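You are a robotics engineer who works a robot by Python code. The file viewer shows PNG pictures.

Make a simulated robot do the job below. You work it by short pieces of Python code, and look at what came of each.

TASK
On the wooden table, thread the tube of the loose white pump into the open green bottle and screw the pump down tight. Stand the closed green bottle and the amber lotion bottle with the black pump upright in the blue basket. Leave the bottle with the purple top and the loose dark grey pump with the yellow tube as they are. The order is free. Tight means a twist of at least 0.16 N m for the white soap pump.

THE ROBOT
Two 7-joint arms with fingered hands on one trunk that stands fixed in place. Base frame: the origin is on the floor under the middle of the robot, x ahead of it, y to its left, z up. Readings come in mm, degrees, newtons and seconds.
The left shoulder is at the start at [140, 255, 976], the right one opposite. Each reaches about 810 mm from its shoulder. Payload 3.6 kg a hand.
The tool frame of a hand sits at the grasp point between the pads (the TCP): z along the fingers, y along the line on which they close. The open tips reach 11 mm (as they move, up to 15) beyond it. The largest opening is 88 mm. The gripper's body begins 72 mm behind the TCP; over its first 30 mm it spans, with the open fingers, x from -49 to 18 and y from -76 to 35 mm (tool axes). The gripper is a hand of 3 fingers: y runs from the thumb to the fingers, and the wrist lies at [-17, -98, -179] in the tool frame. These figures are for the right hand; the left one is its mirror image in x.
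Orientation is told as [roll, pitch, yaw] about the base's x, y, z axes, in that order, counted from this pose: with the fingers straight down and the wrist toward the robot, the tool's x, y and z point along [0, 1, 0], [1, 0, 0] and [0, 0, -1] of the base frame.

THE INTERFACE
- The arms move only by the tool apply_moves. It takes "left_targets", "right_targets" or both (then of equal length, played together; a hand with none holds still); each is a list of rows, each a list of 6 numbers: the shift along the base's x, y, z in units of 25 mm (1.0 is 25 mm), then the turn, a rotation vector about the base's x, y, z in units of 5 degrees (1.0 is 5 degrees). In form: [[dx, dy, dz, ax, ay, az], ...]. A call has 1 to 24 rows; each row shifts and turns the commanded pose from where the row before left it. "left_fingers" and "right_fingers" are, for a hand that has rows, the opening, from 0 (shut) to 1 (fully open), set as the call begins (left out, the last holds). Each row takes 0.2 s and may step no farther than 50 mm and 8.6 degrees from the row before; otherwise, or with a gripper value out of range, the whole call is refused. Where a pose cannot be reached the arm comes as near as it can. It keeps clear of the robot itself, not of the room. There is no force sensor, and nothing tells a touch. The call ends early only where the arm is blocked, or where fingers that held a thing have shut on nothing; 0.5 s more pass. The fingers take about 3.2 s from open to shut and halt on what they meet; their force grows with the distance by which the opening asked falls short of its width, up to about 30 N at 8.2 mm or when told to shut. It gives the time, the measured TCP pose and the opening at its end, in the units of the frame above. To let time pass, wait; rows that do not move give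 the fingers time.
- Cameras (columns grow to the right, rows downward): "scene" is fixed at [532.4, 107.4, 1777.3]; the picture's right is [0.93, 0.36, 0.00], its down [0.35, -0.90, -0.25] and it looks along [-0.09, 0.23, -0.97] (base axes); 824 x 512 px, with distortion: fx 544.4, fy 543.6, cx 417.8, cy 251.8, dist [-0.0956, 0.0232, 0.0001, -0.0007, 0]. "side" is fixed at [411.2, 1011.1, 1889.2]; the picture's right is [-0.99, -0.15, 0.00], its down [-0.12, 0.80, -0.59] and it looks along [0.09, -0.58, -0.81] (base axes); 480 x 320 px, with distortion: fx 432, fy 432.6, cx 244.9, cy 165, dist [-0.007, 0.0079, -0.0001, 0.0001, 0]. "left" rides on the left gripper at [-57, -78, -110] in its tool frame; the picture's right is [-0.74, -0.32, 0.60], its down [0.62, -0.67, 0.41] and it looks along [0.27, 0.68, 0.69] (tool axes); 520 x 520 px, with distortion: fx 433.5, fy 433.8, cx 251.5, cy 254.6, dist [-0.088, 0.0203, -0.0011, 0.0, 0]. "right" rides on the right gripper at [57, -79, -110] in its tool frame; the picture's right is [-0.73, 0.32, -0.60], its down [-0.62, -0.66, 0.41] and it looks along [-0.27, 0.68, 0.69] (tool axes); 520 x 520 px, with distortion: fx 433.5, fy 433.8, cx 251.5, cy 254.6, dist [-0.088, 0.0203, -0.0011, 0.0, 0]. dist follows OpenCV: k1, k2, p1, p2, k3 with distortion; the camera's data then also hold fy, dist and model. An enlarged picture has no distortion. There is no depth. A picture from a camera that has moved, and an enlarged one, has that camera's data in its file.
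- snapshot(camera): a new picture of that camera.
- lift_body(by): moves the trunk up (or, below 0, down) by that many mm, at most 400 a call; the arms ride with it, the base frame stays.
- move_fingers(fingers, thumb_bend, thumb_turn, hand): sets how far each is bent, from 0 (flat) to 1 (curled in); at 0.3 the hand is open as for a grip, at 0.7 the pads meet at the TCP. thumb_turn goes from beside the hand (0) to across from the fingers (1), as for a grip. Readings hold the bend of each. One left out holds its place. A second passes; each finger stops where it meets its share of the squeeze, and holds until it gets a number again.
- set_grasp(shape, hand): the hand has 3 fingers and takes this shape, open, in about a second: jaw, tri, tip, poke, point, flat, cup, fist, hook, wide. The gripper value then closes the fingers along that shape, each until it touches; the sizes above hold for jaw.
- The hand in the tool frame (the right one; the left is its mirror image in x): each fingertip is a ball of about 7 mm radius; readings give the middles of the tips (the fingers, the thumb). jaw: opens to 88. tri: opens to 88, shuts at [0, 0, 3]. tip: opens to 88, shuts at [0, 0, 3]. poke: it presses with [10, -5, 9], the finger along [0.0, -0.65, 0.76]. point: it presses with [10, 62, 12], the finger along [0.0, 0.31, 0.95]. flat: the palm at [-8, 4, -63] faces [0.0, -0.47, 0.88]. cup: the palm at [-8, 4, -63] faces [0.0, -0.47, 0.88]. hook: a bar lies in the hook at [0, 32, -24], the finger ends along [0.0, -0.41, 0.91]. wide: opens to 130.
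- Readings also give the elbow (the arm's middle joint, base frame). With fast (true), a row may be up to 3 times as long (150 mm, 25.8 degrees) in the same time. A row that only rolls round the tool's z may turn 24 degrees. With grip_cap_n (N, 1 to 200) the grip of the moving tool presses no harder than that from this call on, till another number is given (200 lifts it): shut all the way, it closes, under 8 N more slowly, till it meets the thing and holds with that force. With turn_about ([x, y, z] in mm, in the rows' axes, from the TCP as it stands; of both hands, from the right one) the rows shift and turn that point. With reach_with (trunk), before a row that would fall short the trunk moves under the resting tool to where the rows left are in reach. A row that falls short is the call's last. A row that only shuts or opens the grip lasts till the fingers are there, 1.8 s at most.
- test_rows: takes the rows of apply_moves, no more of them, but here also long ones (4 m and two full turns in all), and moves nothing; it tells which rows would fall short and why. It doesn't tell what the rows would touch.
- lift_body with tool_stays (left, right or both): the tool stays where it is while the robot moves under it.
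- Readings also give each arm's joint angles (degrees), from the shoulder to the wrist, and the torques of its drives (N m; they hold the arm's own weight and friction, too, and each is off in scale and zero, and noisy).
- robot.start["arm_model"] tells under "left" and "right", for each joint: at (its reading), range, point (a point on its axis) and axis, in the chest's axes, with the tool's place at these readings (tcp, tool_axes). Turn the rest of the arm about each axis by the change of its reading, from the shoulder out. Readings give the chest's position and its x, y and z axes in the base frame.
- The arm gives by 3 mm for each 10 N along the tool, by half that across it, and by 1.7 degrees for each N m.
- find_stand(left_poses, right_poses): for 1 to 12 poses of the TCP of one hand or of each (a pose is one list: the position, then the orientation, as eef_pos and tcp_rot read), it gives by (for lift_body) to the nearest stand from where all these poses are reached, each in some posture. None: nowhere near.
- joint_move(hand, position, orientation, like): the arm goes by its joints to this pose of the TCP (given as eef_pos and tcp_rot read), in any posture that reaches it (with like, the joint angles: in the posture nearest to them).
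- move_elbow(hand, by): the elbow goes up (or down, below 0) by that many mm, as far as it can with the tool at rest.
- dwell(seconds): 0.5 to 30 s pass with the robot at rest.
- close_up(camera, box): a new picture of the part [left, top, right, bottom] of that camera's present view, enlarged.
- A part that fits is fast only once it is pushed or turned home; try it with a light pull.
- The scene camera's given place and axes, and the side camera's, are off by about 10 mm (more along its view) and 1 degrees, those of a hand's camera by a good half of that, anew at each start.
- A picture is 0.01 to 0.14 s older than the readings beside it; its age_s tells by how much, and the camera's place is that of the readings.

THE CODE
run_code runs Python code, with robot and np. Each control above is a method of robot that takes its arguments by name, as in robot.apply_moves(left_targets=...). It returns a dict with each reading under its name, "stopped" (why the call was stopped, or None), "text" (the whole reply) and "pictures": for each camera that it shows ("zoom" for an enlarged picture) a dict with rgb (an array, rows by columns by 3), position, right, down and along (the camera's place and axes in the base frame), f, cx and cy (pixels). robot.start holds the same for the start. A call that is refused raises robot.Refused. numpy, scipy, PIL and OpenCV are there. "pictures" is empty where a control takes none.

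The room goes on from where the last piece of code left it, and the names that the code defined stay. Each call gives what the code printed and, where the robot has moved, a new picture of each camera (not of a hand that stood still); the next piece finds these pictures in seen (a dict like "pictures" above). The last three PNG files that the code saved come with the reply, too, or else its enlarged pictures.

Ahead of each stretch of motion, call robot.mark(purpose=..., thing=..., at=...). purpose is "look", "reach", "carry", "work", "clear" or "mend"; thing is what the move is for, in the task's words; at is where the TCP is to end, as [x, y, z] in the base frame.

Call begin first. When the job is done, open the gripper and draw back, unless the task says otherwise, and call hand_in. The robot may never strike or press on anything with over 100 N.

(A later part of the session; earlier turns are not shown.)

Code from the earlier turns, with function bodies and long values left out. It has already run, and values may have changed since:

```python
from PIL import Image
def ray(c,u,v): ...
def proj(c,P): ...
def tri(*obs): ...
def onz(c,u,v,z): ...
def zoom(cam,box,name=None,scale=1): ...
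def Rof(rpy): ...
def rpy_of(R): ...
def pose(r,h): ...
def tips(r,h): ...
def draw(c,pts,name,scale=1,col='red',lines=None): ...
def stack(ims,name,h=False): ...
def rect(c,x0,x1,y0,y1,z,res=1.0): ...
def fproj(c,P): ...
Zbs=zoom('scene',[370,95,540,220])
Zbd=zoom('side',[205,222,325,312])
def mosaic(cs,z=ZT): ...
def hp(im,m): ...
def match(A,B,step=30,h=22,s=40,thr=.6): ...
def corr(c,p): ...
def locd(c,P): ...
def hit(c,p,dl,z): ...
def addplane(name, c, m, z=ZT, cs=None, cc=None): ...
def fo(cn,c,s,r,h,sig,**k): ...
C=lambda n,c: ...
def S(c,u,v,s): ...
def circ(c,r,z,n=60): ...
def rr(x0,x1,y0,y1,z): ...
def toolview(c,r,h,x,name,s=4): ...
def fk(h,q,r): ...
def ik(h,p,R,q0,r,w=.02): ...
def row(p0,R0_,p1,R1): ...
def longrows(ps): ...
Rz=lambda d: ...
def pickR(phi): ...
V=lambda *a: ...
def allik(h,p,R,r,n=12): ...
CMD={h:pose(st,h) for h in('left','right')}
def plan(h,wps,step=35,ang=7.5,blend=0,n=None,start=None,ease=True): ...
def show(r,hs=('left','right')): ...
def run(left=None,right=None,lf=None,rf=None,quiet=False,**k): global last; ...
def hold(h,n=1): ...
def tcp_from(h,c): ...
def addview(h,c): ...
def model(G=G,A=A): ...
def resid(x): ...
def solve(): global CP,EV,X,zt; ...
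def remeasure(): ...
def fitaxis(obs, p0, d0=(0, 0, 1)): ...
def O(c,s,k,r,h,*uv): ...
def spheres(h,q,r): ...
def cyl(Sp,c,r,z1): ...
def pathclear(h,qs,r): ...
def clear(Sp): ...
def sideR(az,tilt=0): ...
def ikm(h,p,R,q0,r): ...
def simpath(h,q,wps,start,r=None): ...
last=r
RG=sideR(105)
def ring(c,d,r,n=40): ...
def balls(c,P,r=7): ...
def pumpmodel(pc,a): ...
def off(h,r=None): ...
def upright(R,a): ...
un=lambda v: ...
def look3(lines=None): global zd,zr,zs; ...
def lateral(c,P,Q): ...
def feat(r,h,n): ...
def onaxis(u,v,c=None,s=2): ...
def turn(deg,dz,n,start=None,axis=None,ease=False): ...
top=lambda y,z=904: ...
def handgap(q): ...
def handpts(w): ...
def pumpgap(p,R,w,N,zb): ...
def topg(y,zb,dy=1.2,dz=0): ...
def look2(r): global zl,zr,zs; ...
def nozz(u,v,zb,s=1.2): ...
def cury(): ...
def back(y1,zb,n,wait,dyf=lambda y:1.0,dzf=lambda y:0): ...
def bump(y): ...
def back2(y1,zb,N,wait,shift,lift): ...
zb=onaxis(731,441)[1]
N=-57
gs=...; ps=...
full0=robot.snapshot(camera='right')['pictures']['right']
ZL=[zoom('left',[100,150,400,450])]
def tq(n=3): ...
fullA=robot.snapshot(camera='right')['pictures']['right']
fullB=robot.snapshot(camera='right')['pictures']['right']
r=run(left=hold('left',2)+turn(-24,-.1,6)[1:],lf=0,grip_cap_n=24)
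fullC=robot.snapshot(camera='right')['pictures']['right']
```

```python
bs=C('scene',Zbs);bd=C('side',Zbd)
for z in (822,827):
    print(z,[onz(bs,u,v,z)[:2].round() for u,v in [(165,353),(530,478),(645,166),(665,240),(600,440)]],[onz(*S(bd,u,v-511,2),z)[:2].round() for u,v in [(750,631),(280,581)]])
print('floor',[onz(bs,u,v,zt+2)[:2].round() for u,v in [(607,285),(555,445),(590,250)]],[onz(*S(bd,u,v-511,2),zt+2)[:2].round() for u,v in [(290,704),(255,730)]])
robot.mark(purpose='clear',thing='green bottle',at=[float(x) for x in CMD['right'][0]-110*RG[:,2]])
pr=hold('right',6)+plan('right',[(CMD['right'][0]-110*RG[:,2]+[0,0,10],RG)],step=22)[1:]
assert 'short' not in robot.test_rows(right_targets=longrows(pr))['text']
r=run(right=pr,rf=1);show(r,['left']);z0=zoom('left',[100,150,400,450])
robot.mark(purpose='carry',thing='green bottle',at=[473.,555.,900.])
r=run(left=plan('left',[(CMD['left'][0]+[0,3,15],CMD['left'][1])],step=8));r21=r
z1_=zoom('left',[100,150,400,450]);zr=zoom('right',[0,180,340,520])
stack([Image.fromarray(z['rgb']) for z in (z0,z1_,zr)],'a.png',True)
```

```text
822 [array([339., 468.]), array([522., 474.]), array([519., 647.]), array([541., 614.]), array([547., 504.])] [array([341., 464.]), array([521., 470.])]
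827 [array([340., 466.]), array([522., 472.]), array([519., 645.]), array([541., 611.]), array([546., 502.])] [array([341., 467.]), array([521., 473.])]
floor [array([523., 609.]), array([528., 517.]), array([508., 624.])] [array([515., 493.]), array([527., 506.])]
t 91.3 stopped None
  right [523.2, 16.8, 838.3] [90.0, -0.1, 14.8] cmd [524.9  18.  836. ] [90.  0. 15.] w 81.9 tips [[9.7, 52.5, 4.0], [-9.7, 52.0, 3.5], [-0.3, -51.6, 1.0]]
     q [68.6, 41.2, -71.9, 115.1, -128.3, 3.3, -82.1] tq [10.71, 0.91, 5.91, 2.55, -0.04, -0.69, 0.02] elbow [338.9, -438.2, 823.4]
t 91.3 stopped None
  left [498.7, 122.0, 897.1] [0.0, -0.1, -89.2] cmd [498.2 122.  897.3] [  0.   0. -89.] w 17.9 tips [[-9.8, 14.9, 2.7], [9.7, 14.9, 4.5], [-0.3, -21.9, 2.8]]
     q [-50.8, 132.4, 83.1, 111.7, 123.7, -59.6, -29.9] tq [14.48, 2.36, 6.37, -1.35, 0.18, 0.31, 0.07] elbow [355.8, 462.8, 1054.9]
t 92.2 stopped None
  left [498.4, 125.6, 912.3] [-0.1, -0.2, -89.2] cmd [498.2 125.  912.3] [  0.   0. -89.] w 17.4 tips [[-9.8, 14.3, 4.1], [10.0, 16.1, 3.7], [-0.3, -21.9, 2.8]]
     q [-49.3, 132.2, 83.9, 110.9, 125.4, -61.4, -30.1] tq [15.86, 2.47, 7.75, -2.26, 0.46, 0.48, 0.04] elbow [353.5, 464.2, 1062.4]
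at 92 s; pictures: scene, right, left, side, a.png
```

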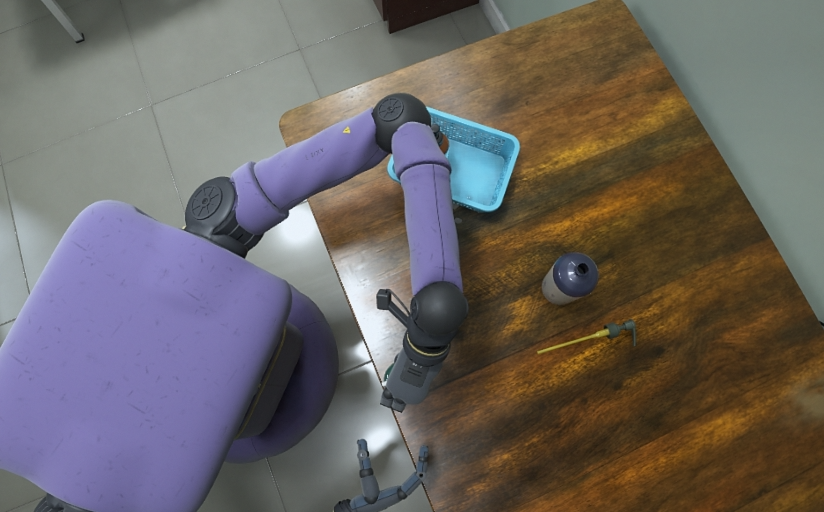

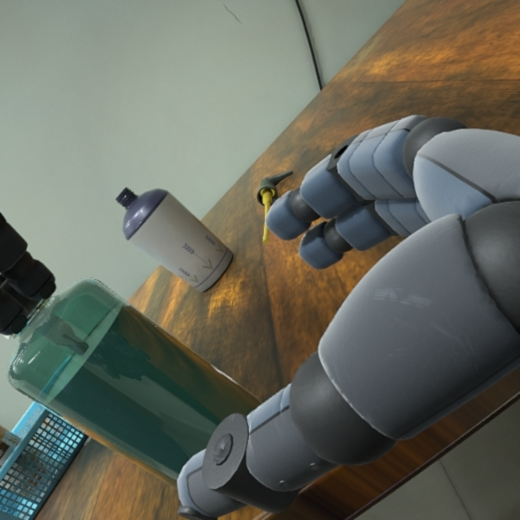

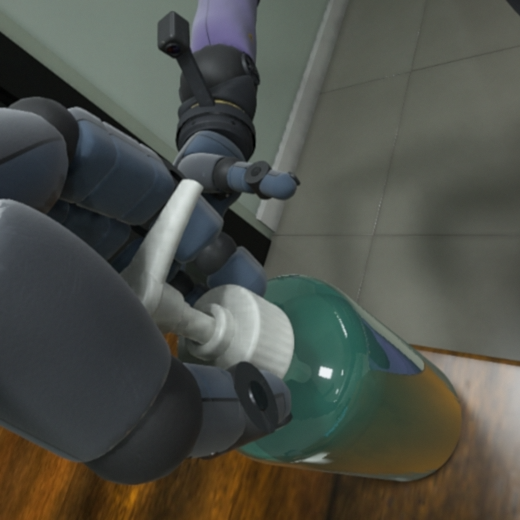

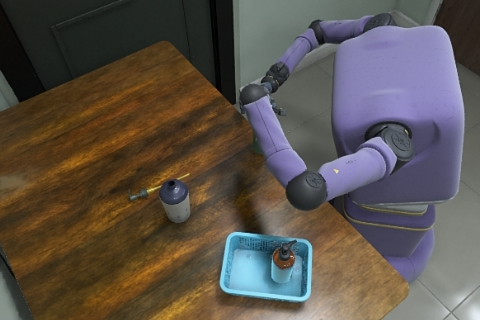

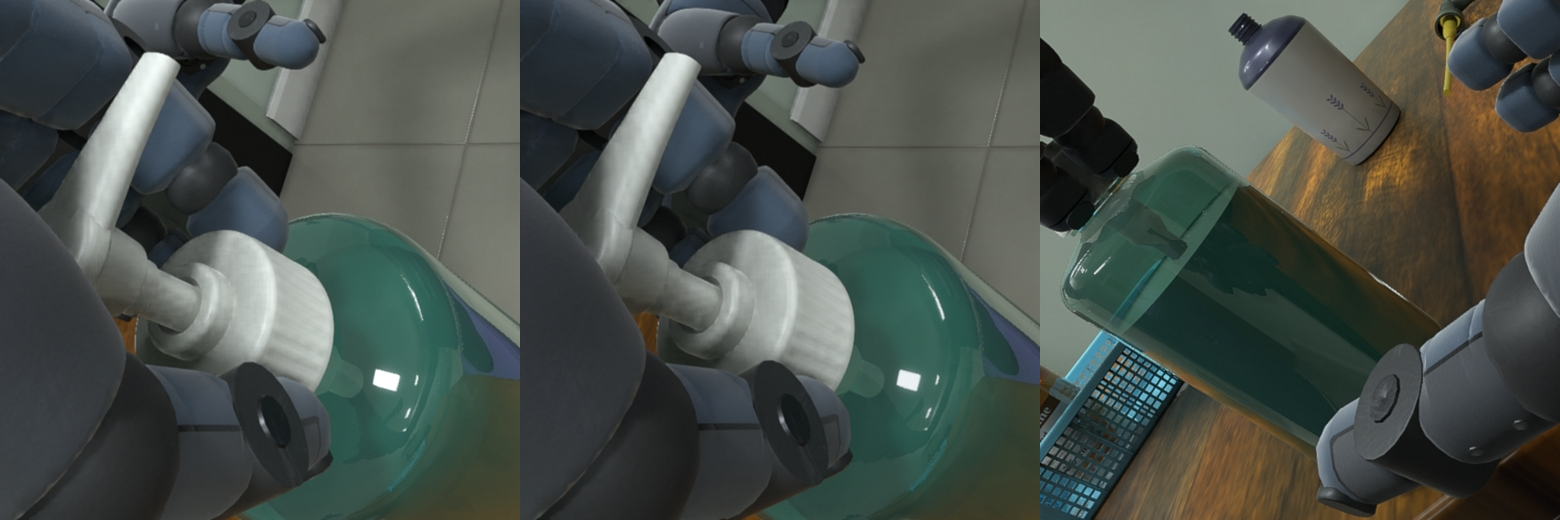

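```python
BG=V(473,556);RB=Rof([0,0,-50]);p=CMD['left'][0]
ps=plan('left',[(V(493,230,992),Rof([0,0,-78])),(V(*BG,992),RB),(V(*BG,910),RB)],step=24,blend=1.2)
q=np.array(last['left_joint angles']);qs=[];m=[]
for p_,R_ in ps:
    q,e=ik('left',p_,R_,q,last);qs.append(q)
    rim=np.vstack([np.linspace([339,466],[522,472],20),np.linspace([339,477],[522,483],20),np.linspace([535,502],[530,611],20)])
    m.append(round(np.hypot(max(np.linalg.norm(rim-p_[:2],axis=1).min()-32,0),max(p_[2]-135.5-827,0))))
print(len(ps),pathclear('left',qs,last),q.round(),m)
t=robot.test_rows(left_targets=longrows(ps))['text'];print(t)
assert 'short' not in t and min(m)>15
r=run(left=ps);r22=r;z2_=zoom('left',[120,150,490,520])
r=run(left=plan('left',[(V(*BG,902),RB)],step=3,ease=False));r23=r;z3_=zoom('left',[120,150,490,520])
zs=zoom('scene',[380,100,540,215],'b.png',1.4);zd=zoom('side',[205,212,325,312],'c.png',2)
stack([Image.fromarray(z['rgb']).resize((780,780),Image.LANCZOS) for z in (z2_,z3_)],'a.png',True)
```

```text
25 {'purple': 177, 'amber': 30, 'green': 7, 'basket': 67} [-23.  89.  63.  82. 117. -91. -54.] [314, 305, 286, 267, 248, 230, 210, 189, 167, 144, 121, 99, 77, 56, 38, 30, 29, 29, 29, 30, 33, 28, 27, 27, 27]
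every row is in reach
left fingertips at the last pose, as now bent (base frame): [[476.0, 538.0, 907.0], [492.0, 551.0, 907.0], [460.0, 573.0, 909.0]]
t 98.1 stopped None
  left [475.1, 557.7, 910.9] [-0.1, -0.2, -50.2] cmd [473. 556. 910.] [  0.   0. -50.] w 17.4 tips [[-9.2, 16.4, 3.9], [10.0, 16.1, 3.7], [-0.3, -21.9, 2.8]]
     q [-31.8, 89.0, 73.2, 81.7, 117.4, -91.8, -53.3] tq [8.62, 13.63, 7.45, 0.33, 0.7, 0.35, 0.06] elbow [160.1, 568.8, 980.1]
t 99.0 stopped None
  left [473.8, 556.9, 902.7] [-0.1, -0.2, -50.2] cmd [473. 556. 902.] [  0.   0. -50.] w 17.4 tips [[-9.2, 16.4, 3.9], [10.0, 16.1, 3.7], [-0.3, -21.9, 2.8]]
     q [-32.2, 88.3, 72.5, 82.5, 117.3, -90.8, -53.6] tq [7.9, 13.17, 7.55, -0.09, 0.68, 0.4, 0.07] elbow [158.7, 566.3, 982.0]
at 99 s; pictures: scene, left, side, b.png, c.png, a.png
```

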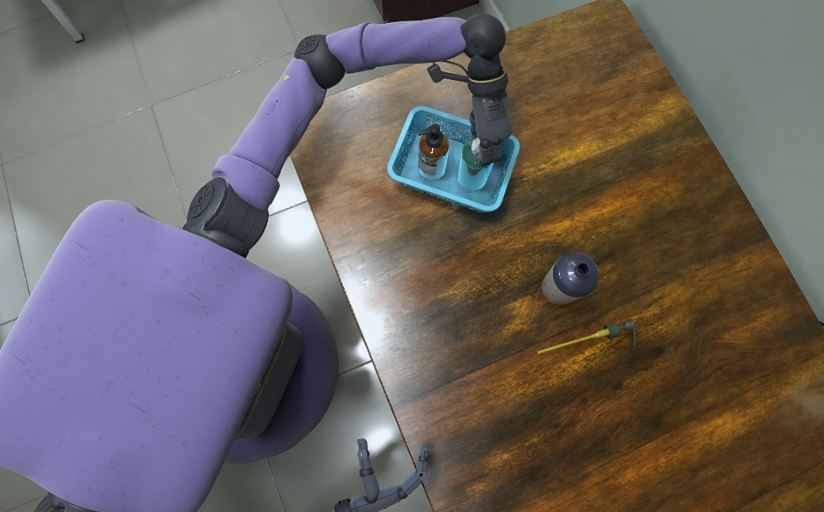

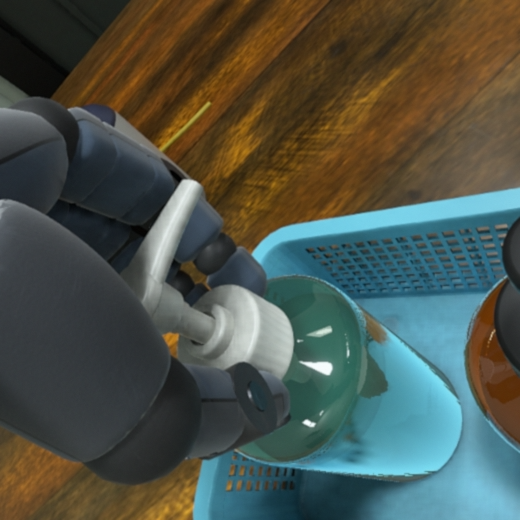

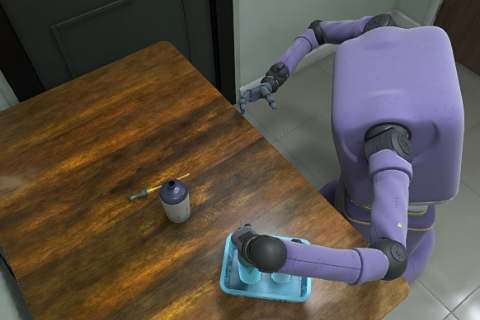

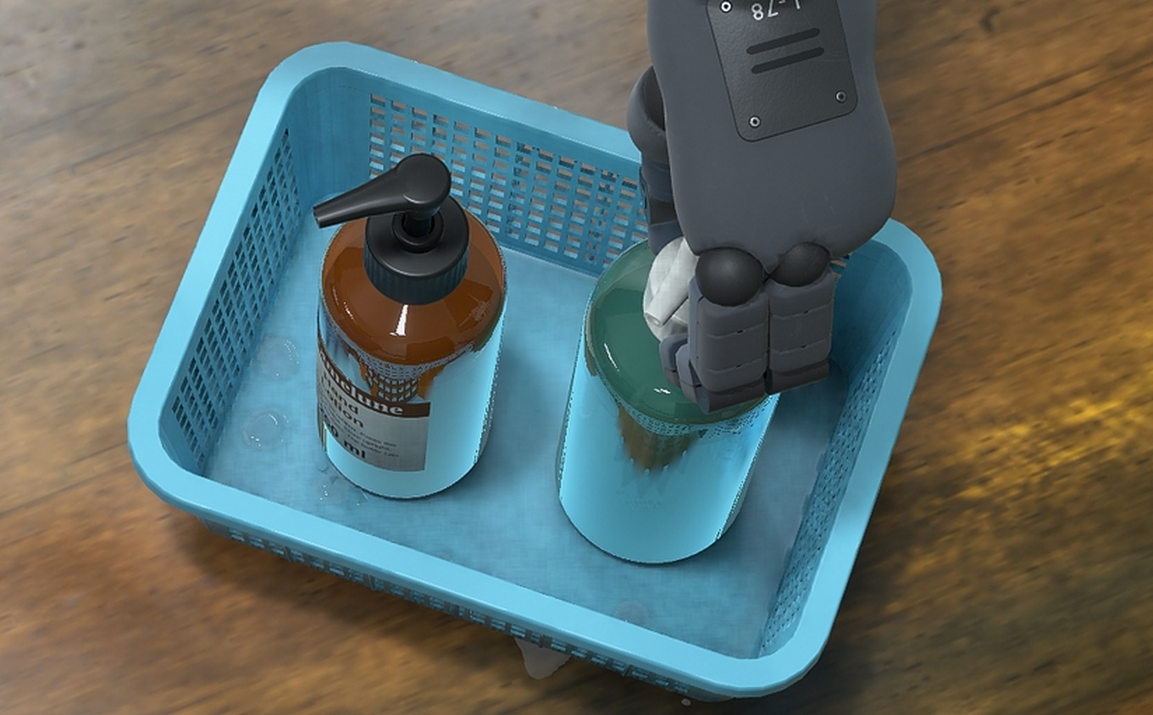

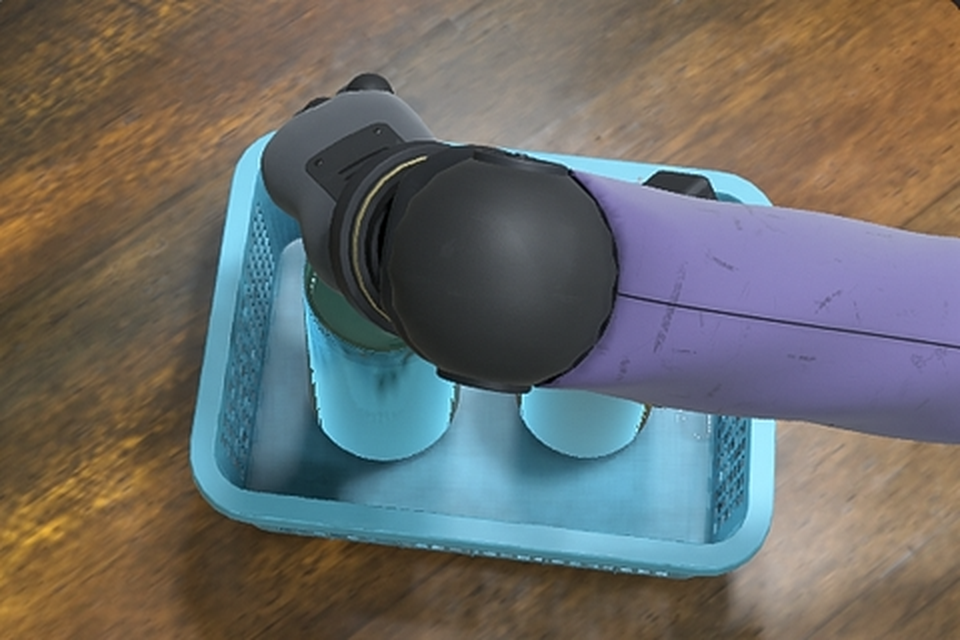

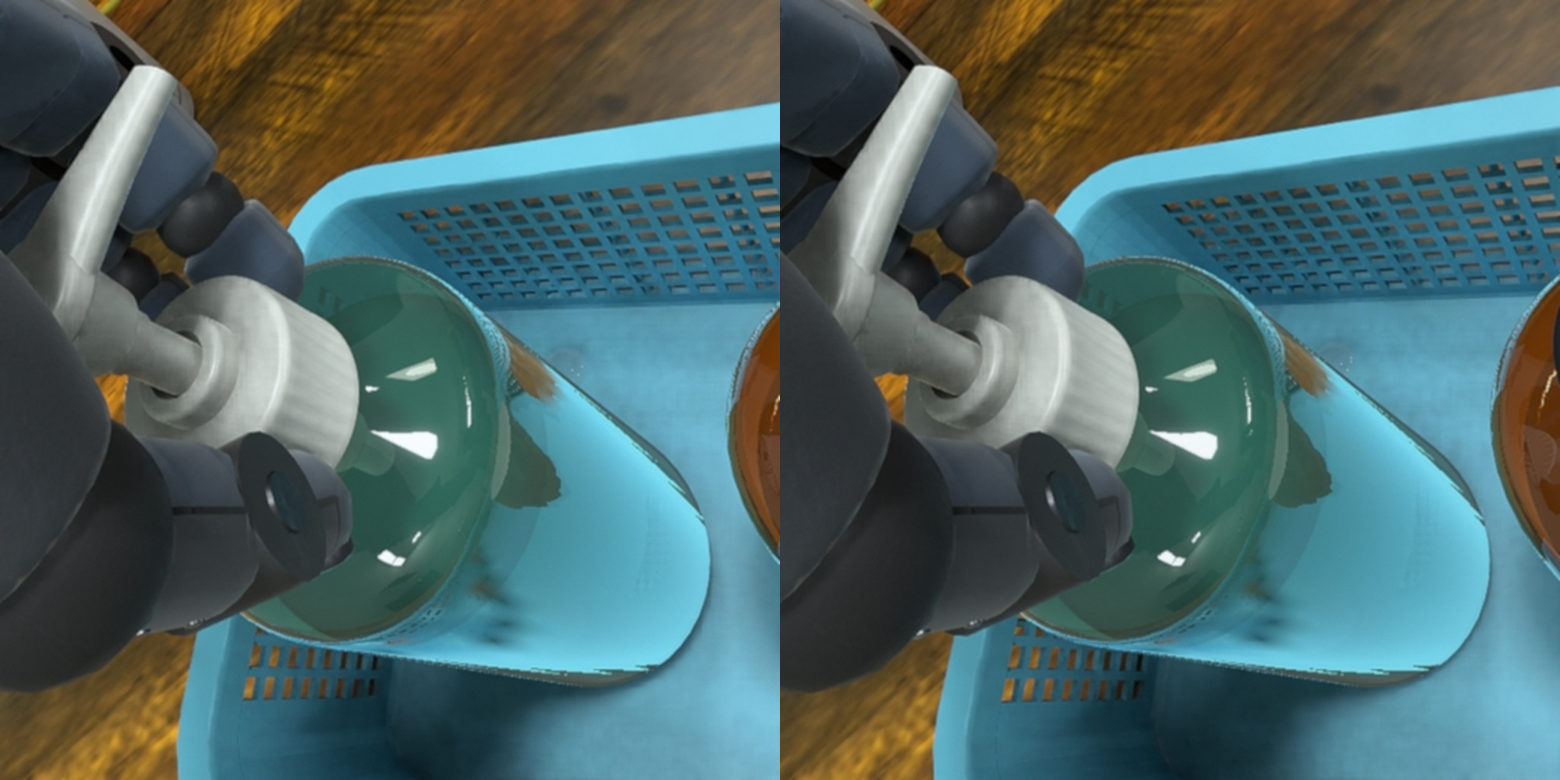

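```python
r=run(left=plan('left',[(V(*BG,898),RB)],step=2,ease=False))
d=np.array(r['left_joint torques'])-r23['left_joint torques'];print(d)
if d[2]<-.9 and d[4]<-.15:
    robot.mark(purpose='clear',thing='green bottle',at=[420.,420.,1050.])
    ps=hold('left',5)+plan('left',[(V(*BG,990),RB),(V(420,420,1050),Rof([0,0,-40]))],step=28,blend=.5)[1:]
    assert 'short' not in robot.test_rows(left_targets=longrows(ps))['text']
    r=run(left=ps,lf=1)
zs=zoom('scene',[380,100,540,215],'a.png',1.4);zd=zoom('side',[205,212,325,312],'b.png',2)
```

```text
t 99.7 stopped None
  left [473.2, 556.9, 900.6] [0.0, -0.3, -50.2] cmd [473. 556. 898.] [  0.   0. -50.] w 17.4 tips [[-10.0, 14.8, 4.0], [10.0, 16.1, 3.7], [-0.3, -21.9, 2.8]]
     q [-32.3, 88.1, 72.3, 82.7, 117.4, -90.3, -53.8] tq [5.11, 13.49, 5.34, 0.49, 0.41, 0.13, 0.04] elbow [159.9, 563.5, 980.4]
[-2.79  0.32 -2.21  0.58 -0.27 -0.27 -0.03]
t 104.9 stopped None
  left [420.3, 418.9, 1051.5] [0.1, -0.2, -39.9] cmd [ 420.  420. 1050.] [  0.   0. -40.] w 80.2 tips [[-10.1, 51.1, 2.6], [10.5, 50.9, 3.4], [-0.6, -51.8, 1.2]]
     q [-12.1, 94.3, 80.5, 105.3, 119.0, -99.2, -7.9] tq [4.9, 13.46, 4.74, -1.15, 0.23, 0.32, -0.01] elbow [170.3, 563.4, 1022.7]
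at 106 s; pictures: scene, left, side, a.png, b.png
```

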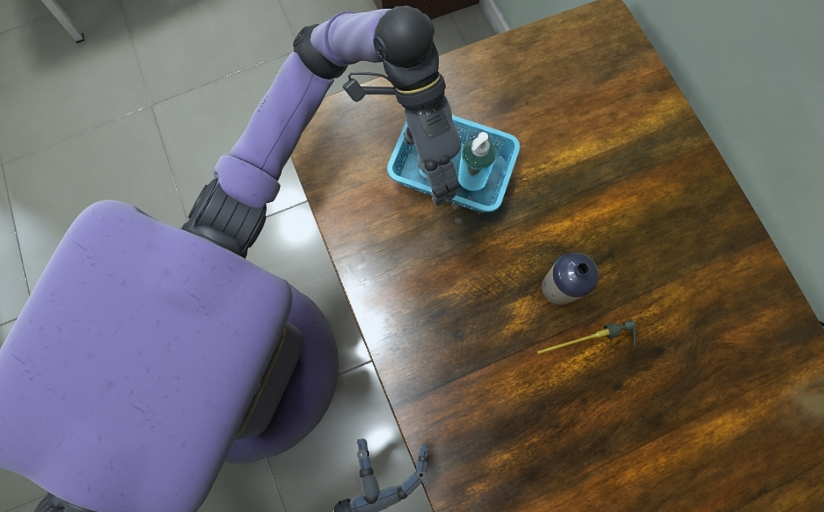

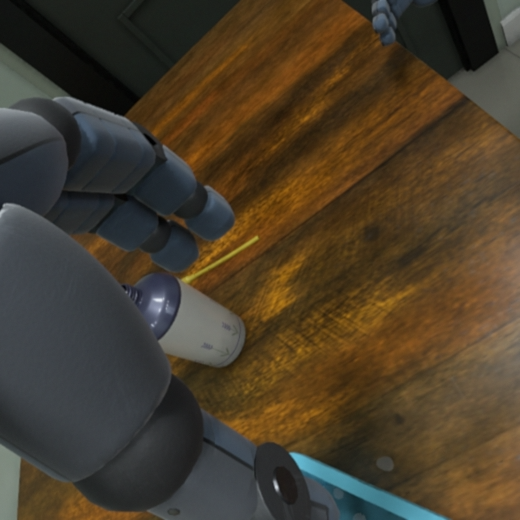

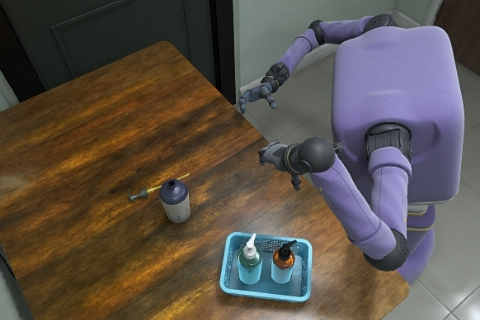

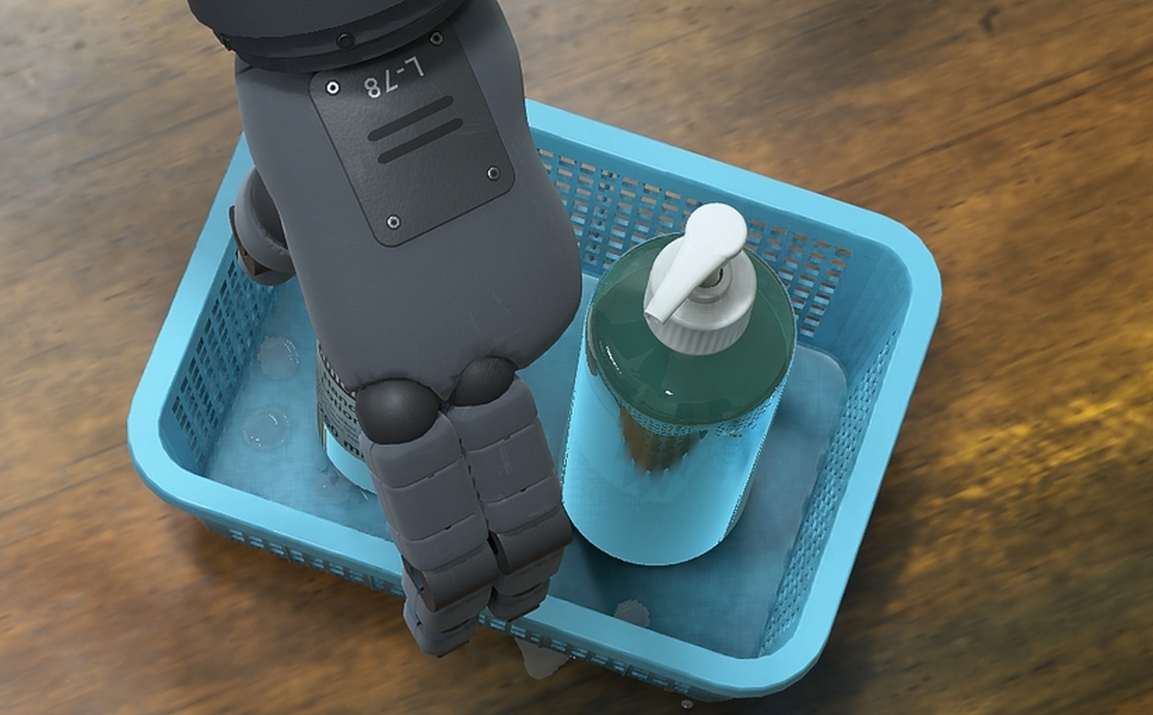

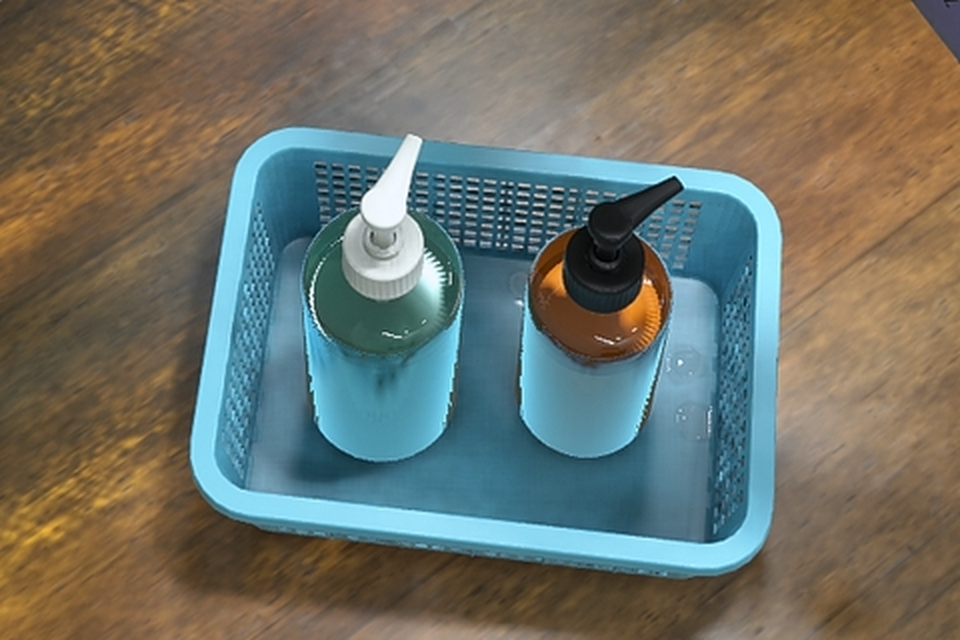

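Request:
hand_in()

```text
Handed in.
```

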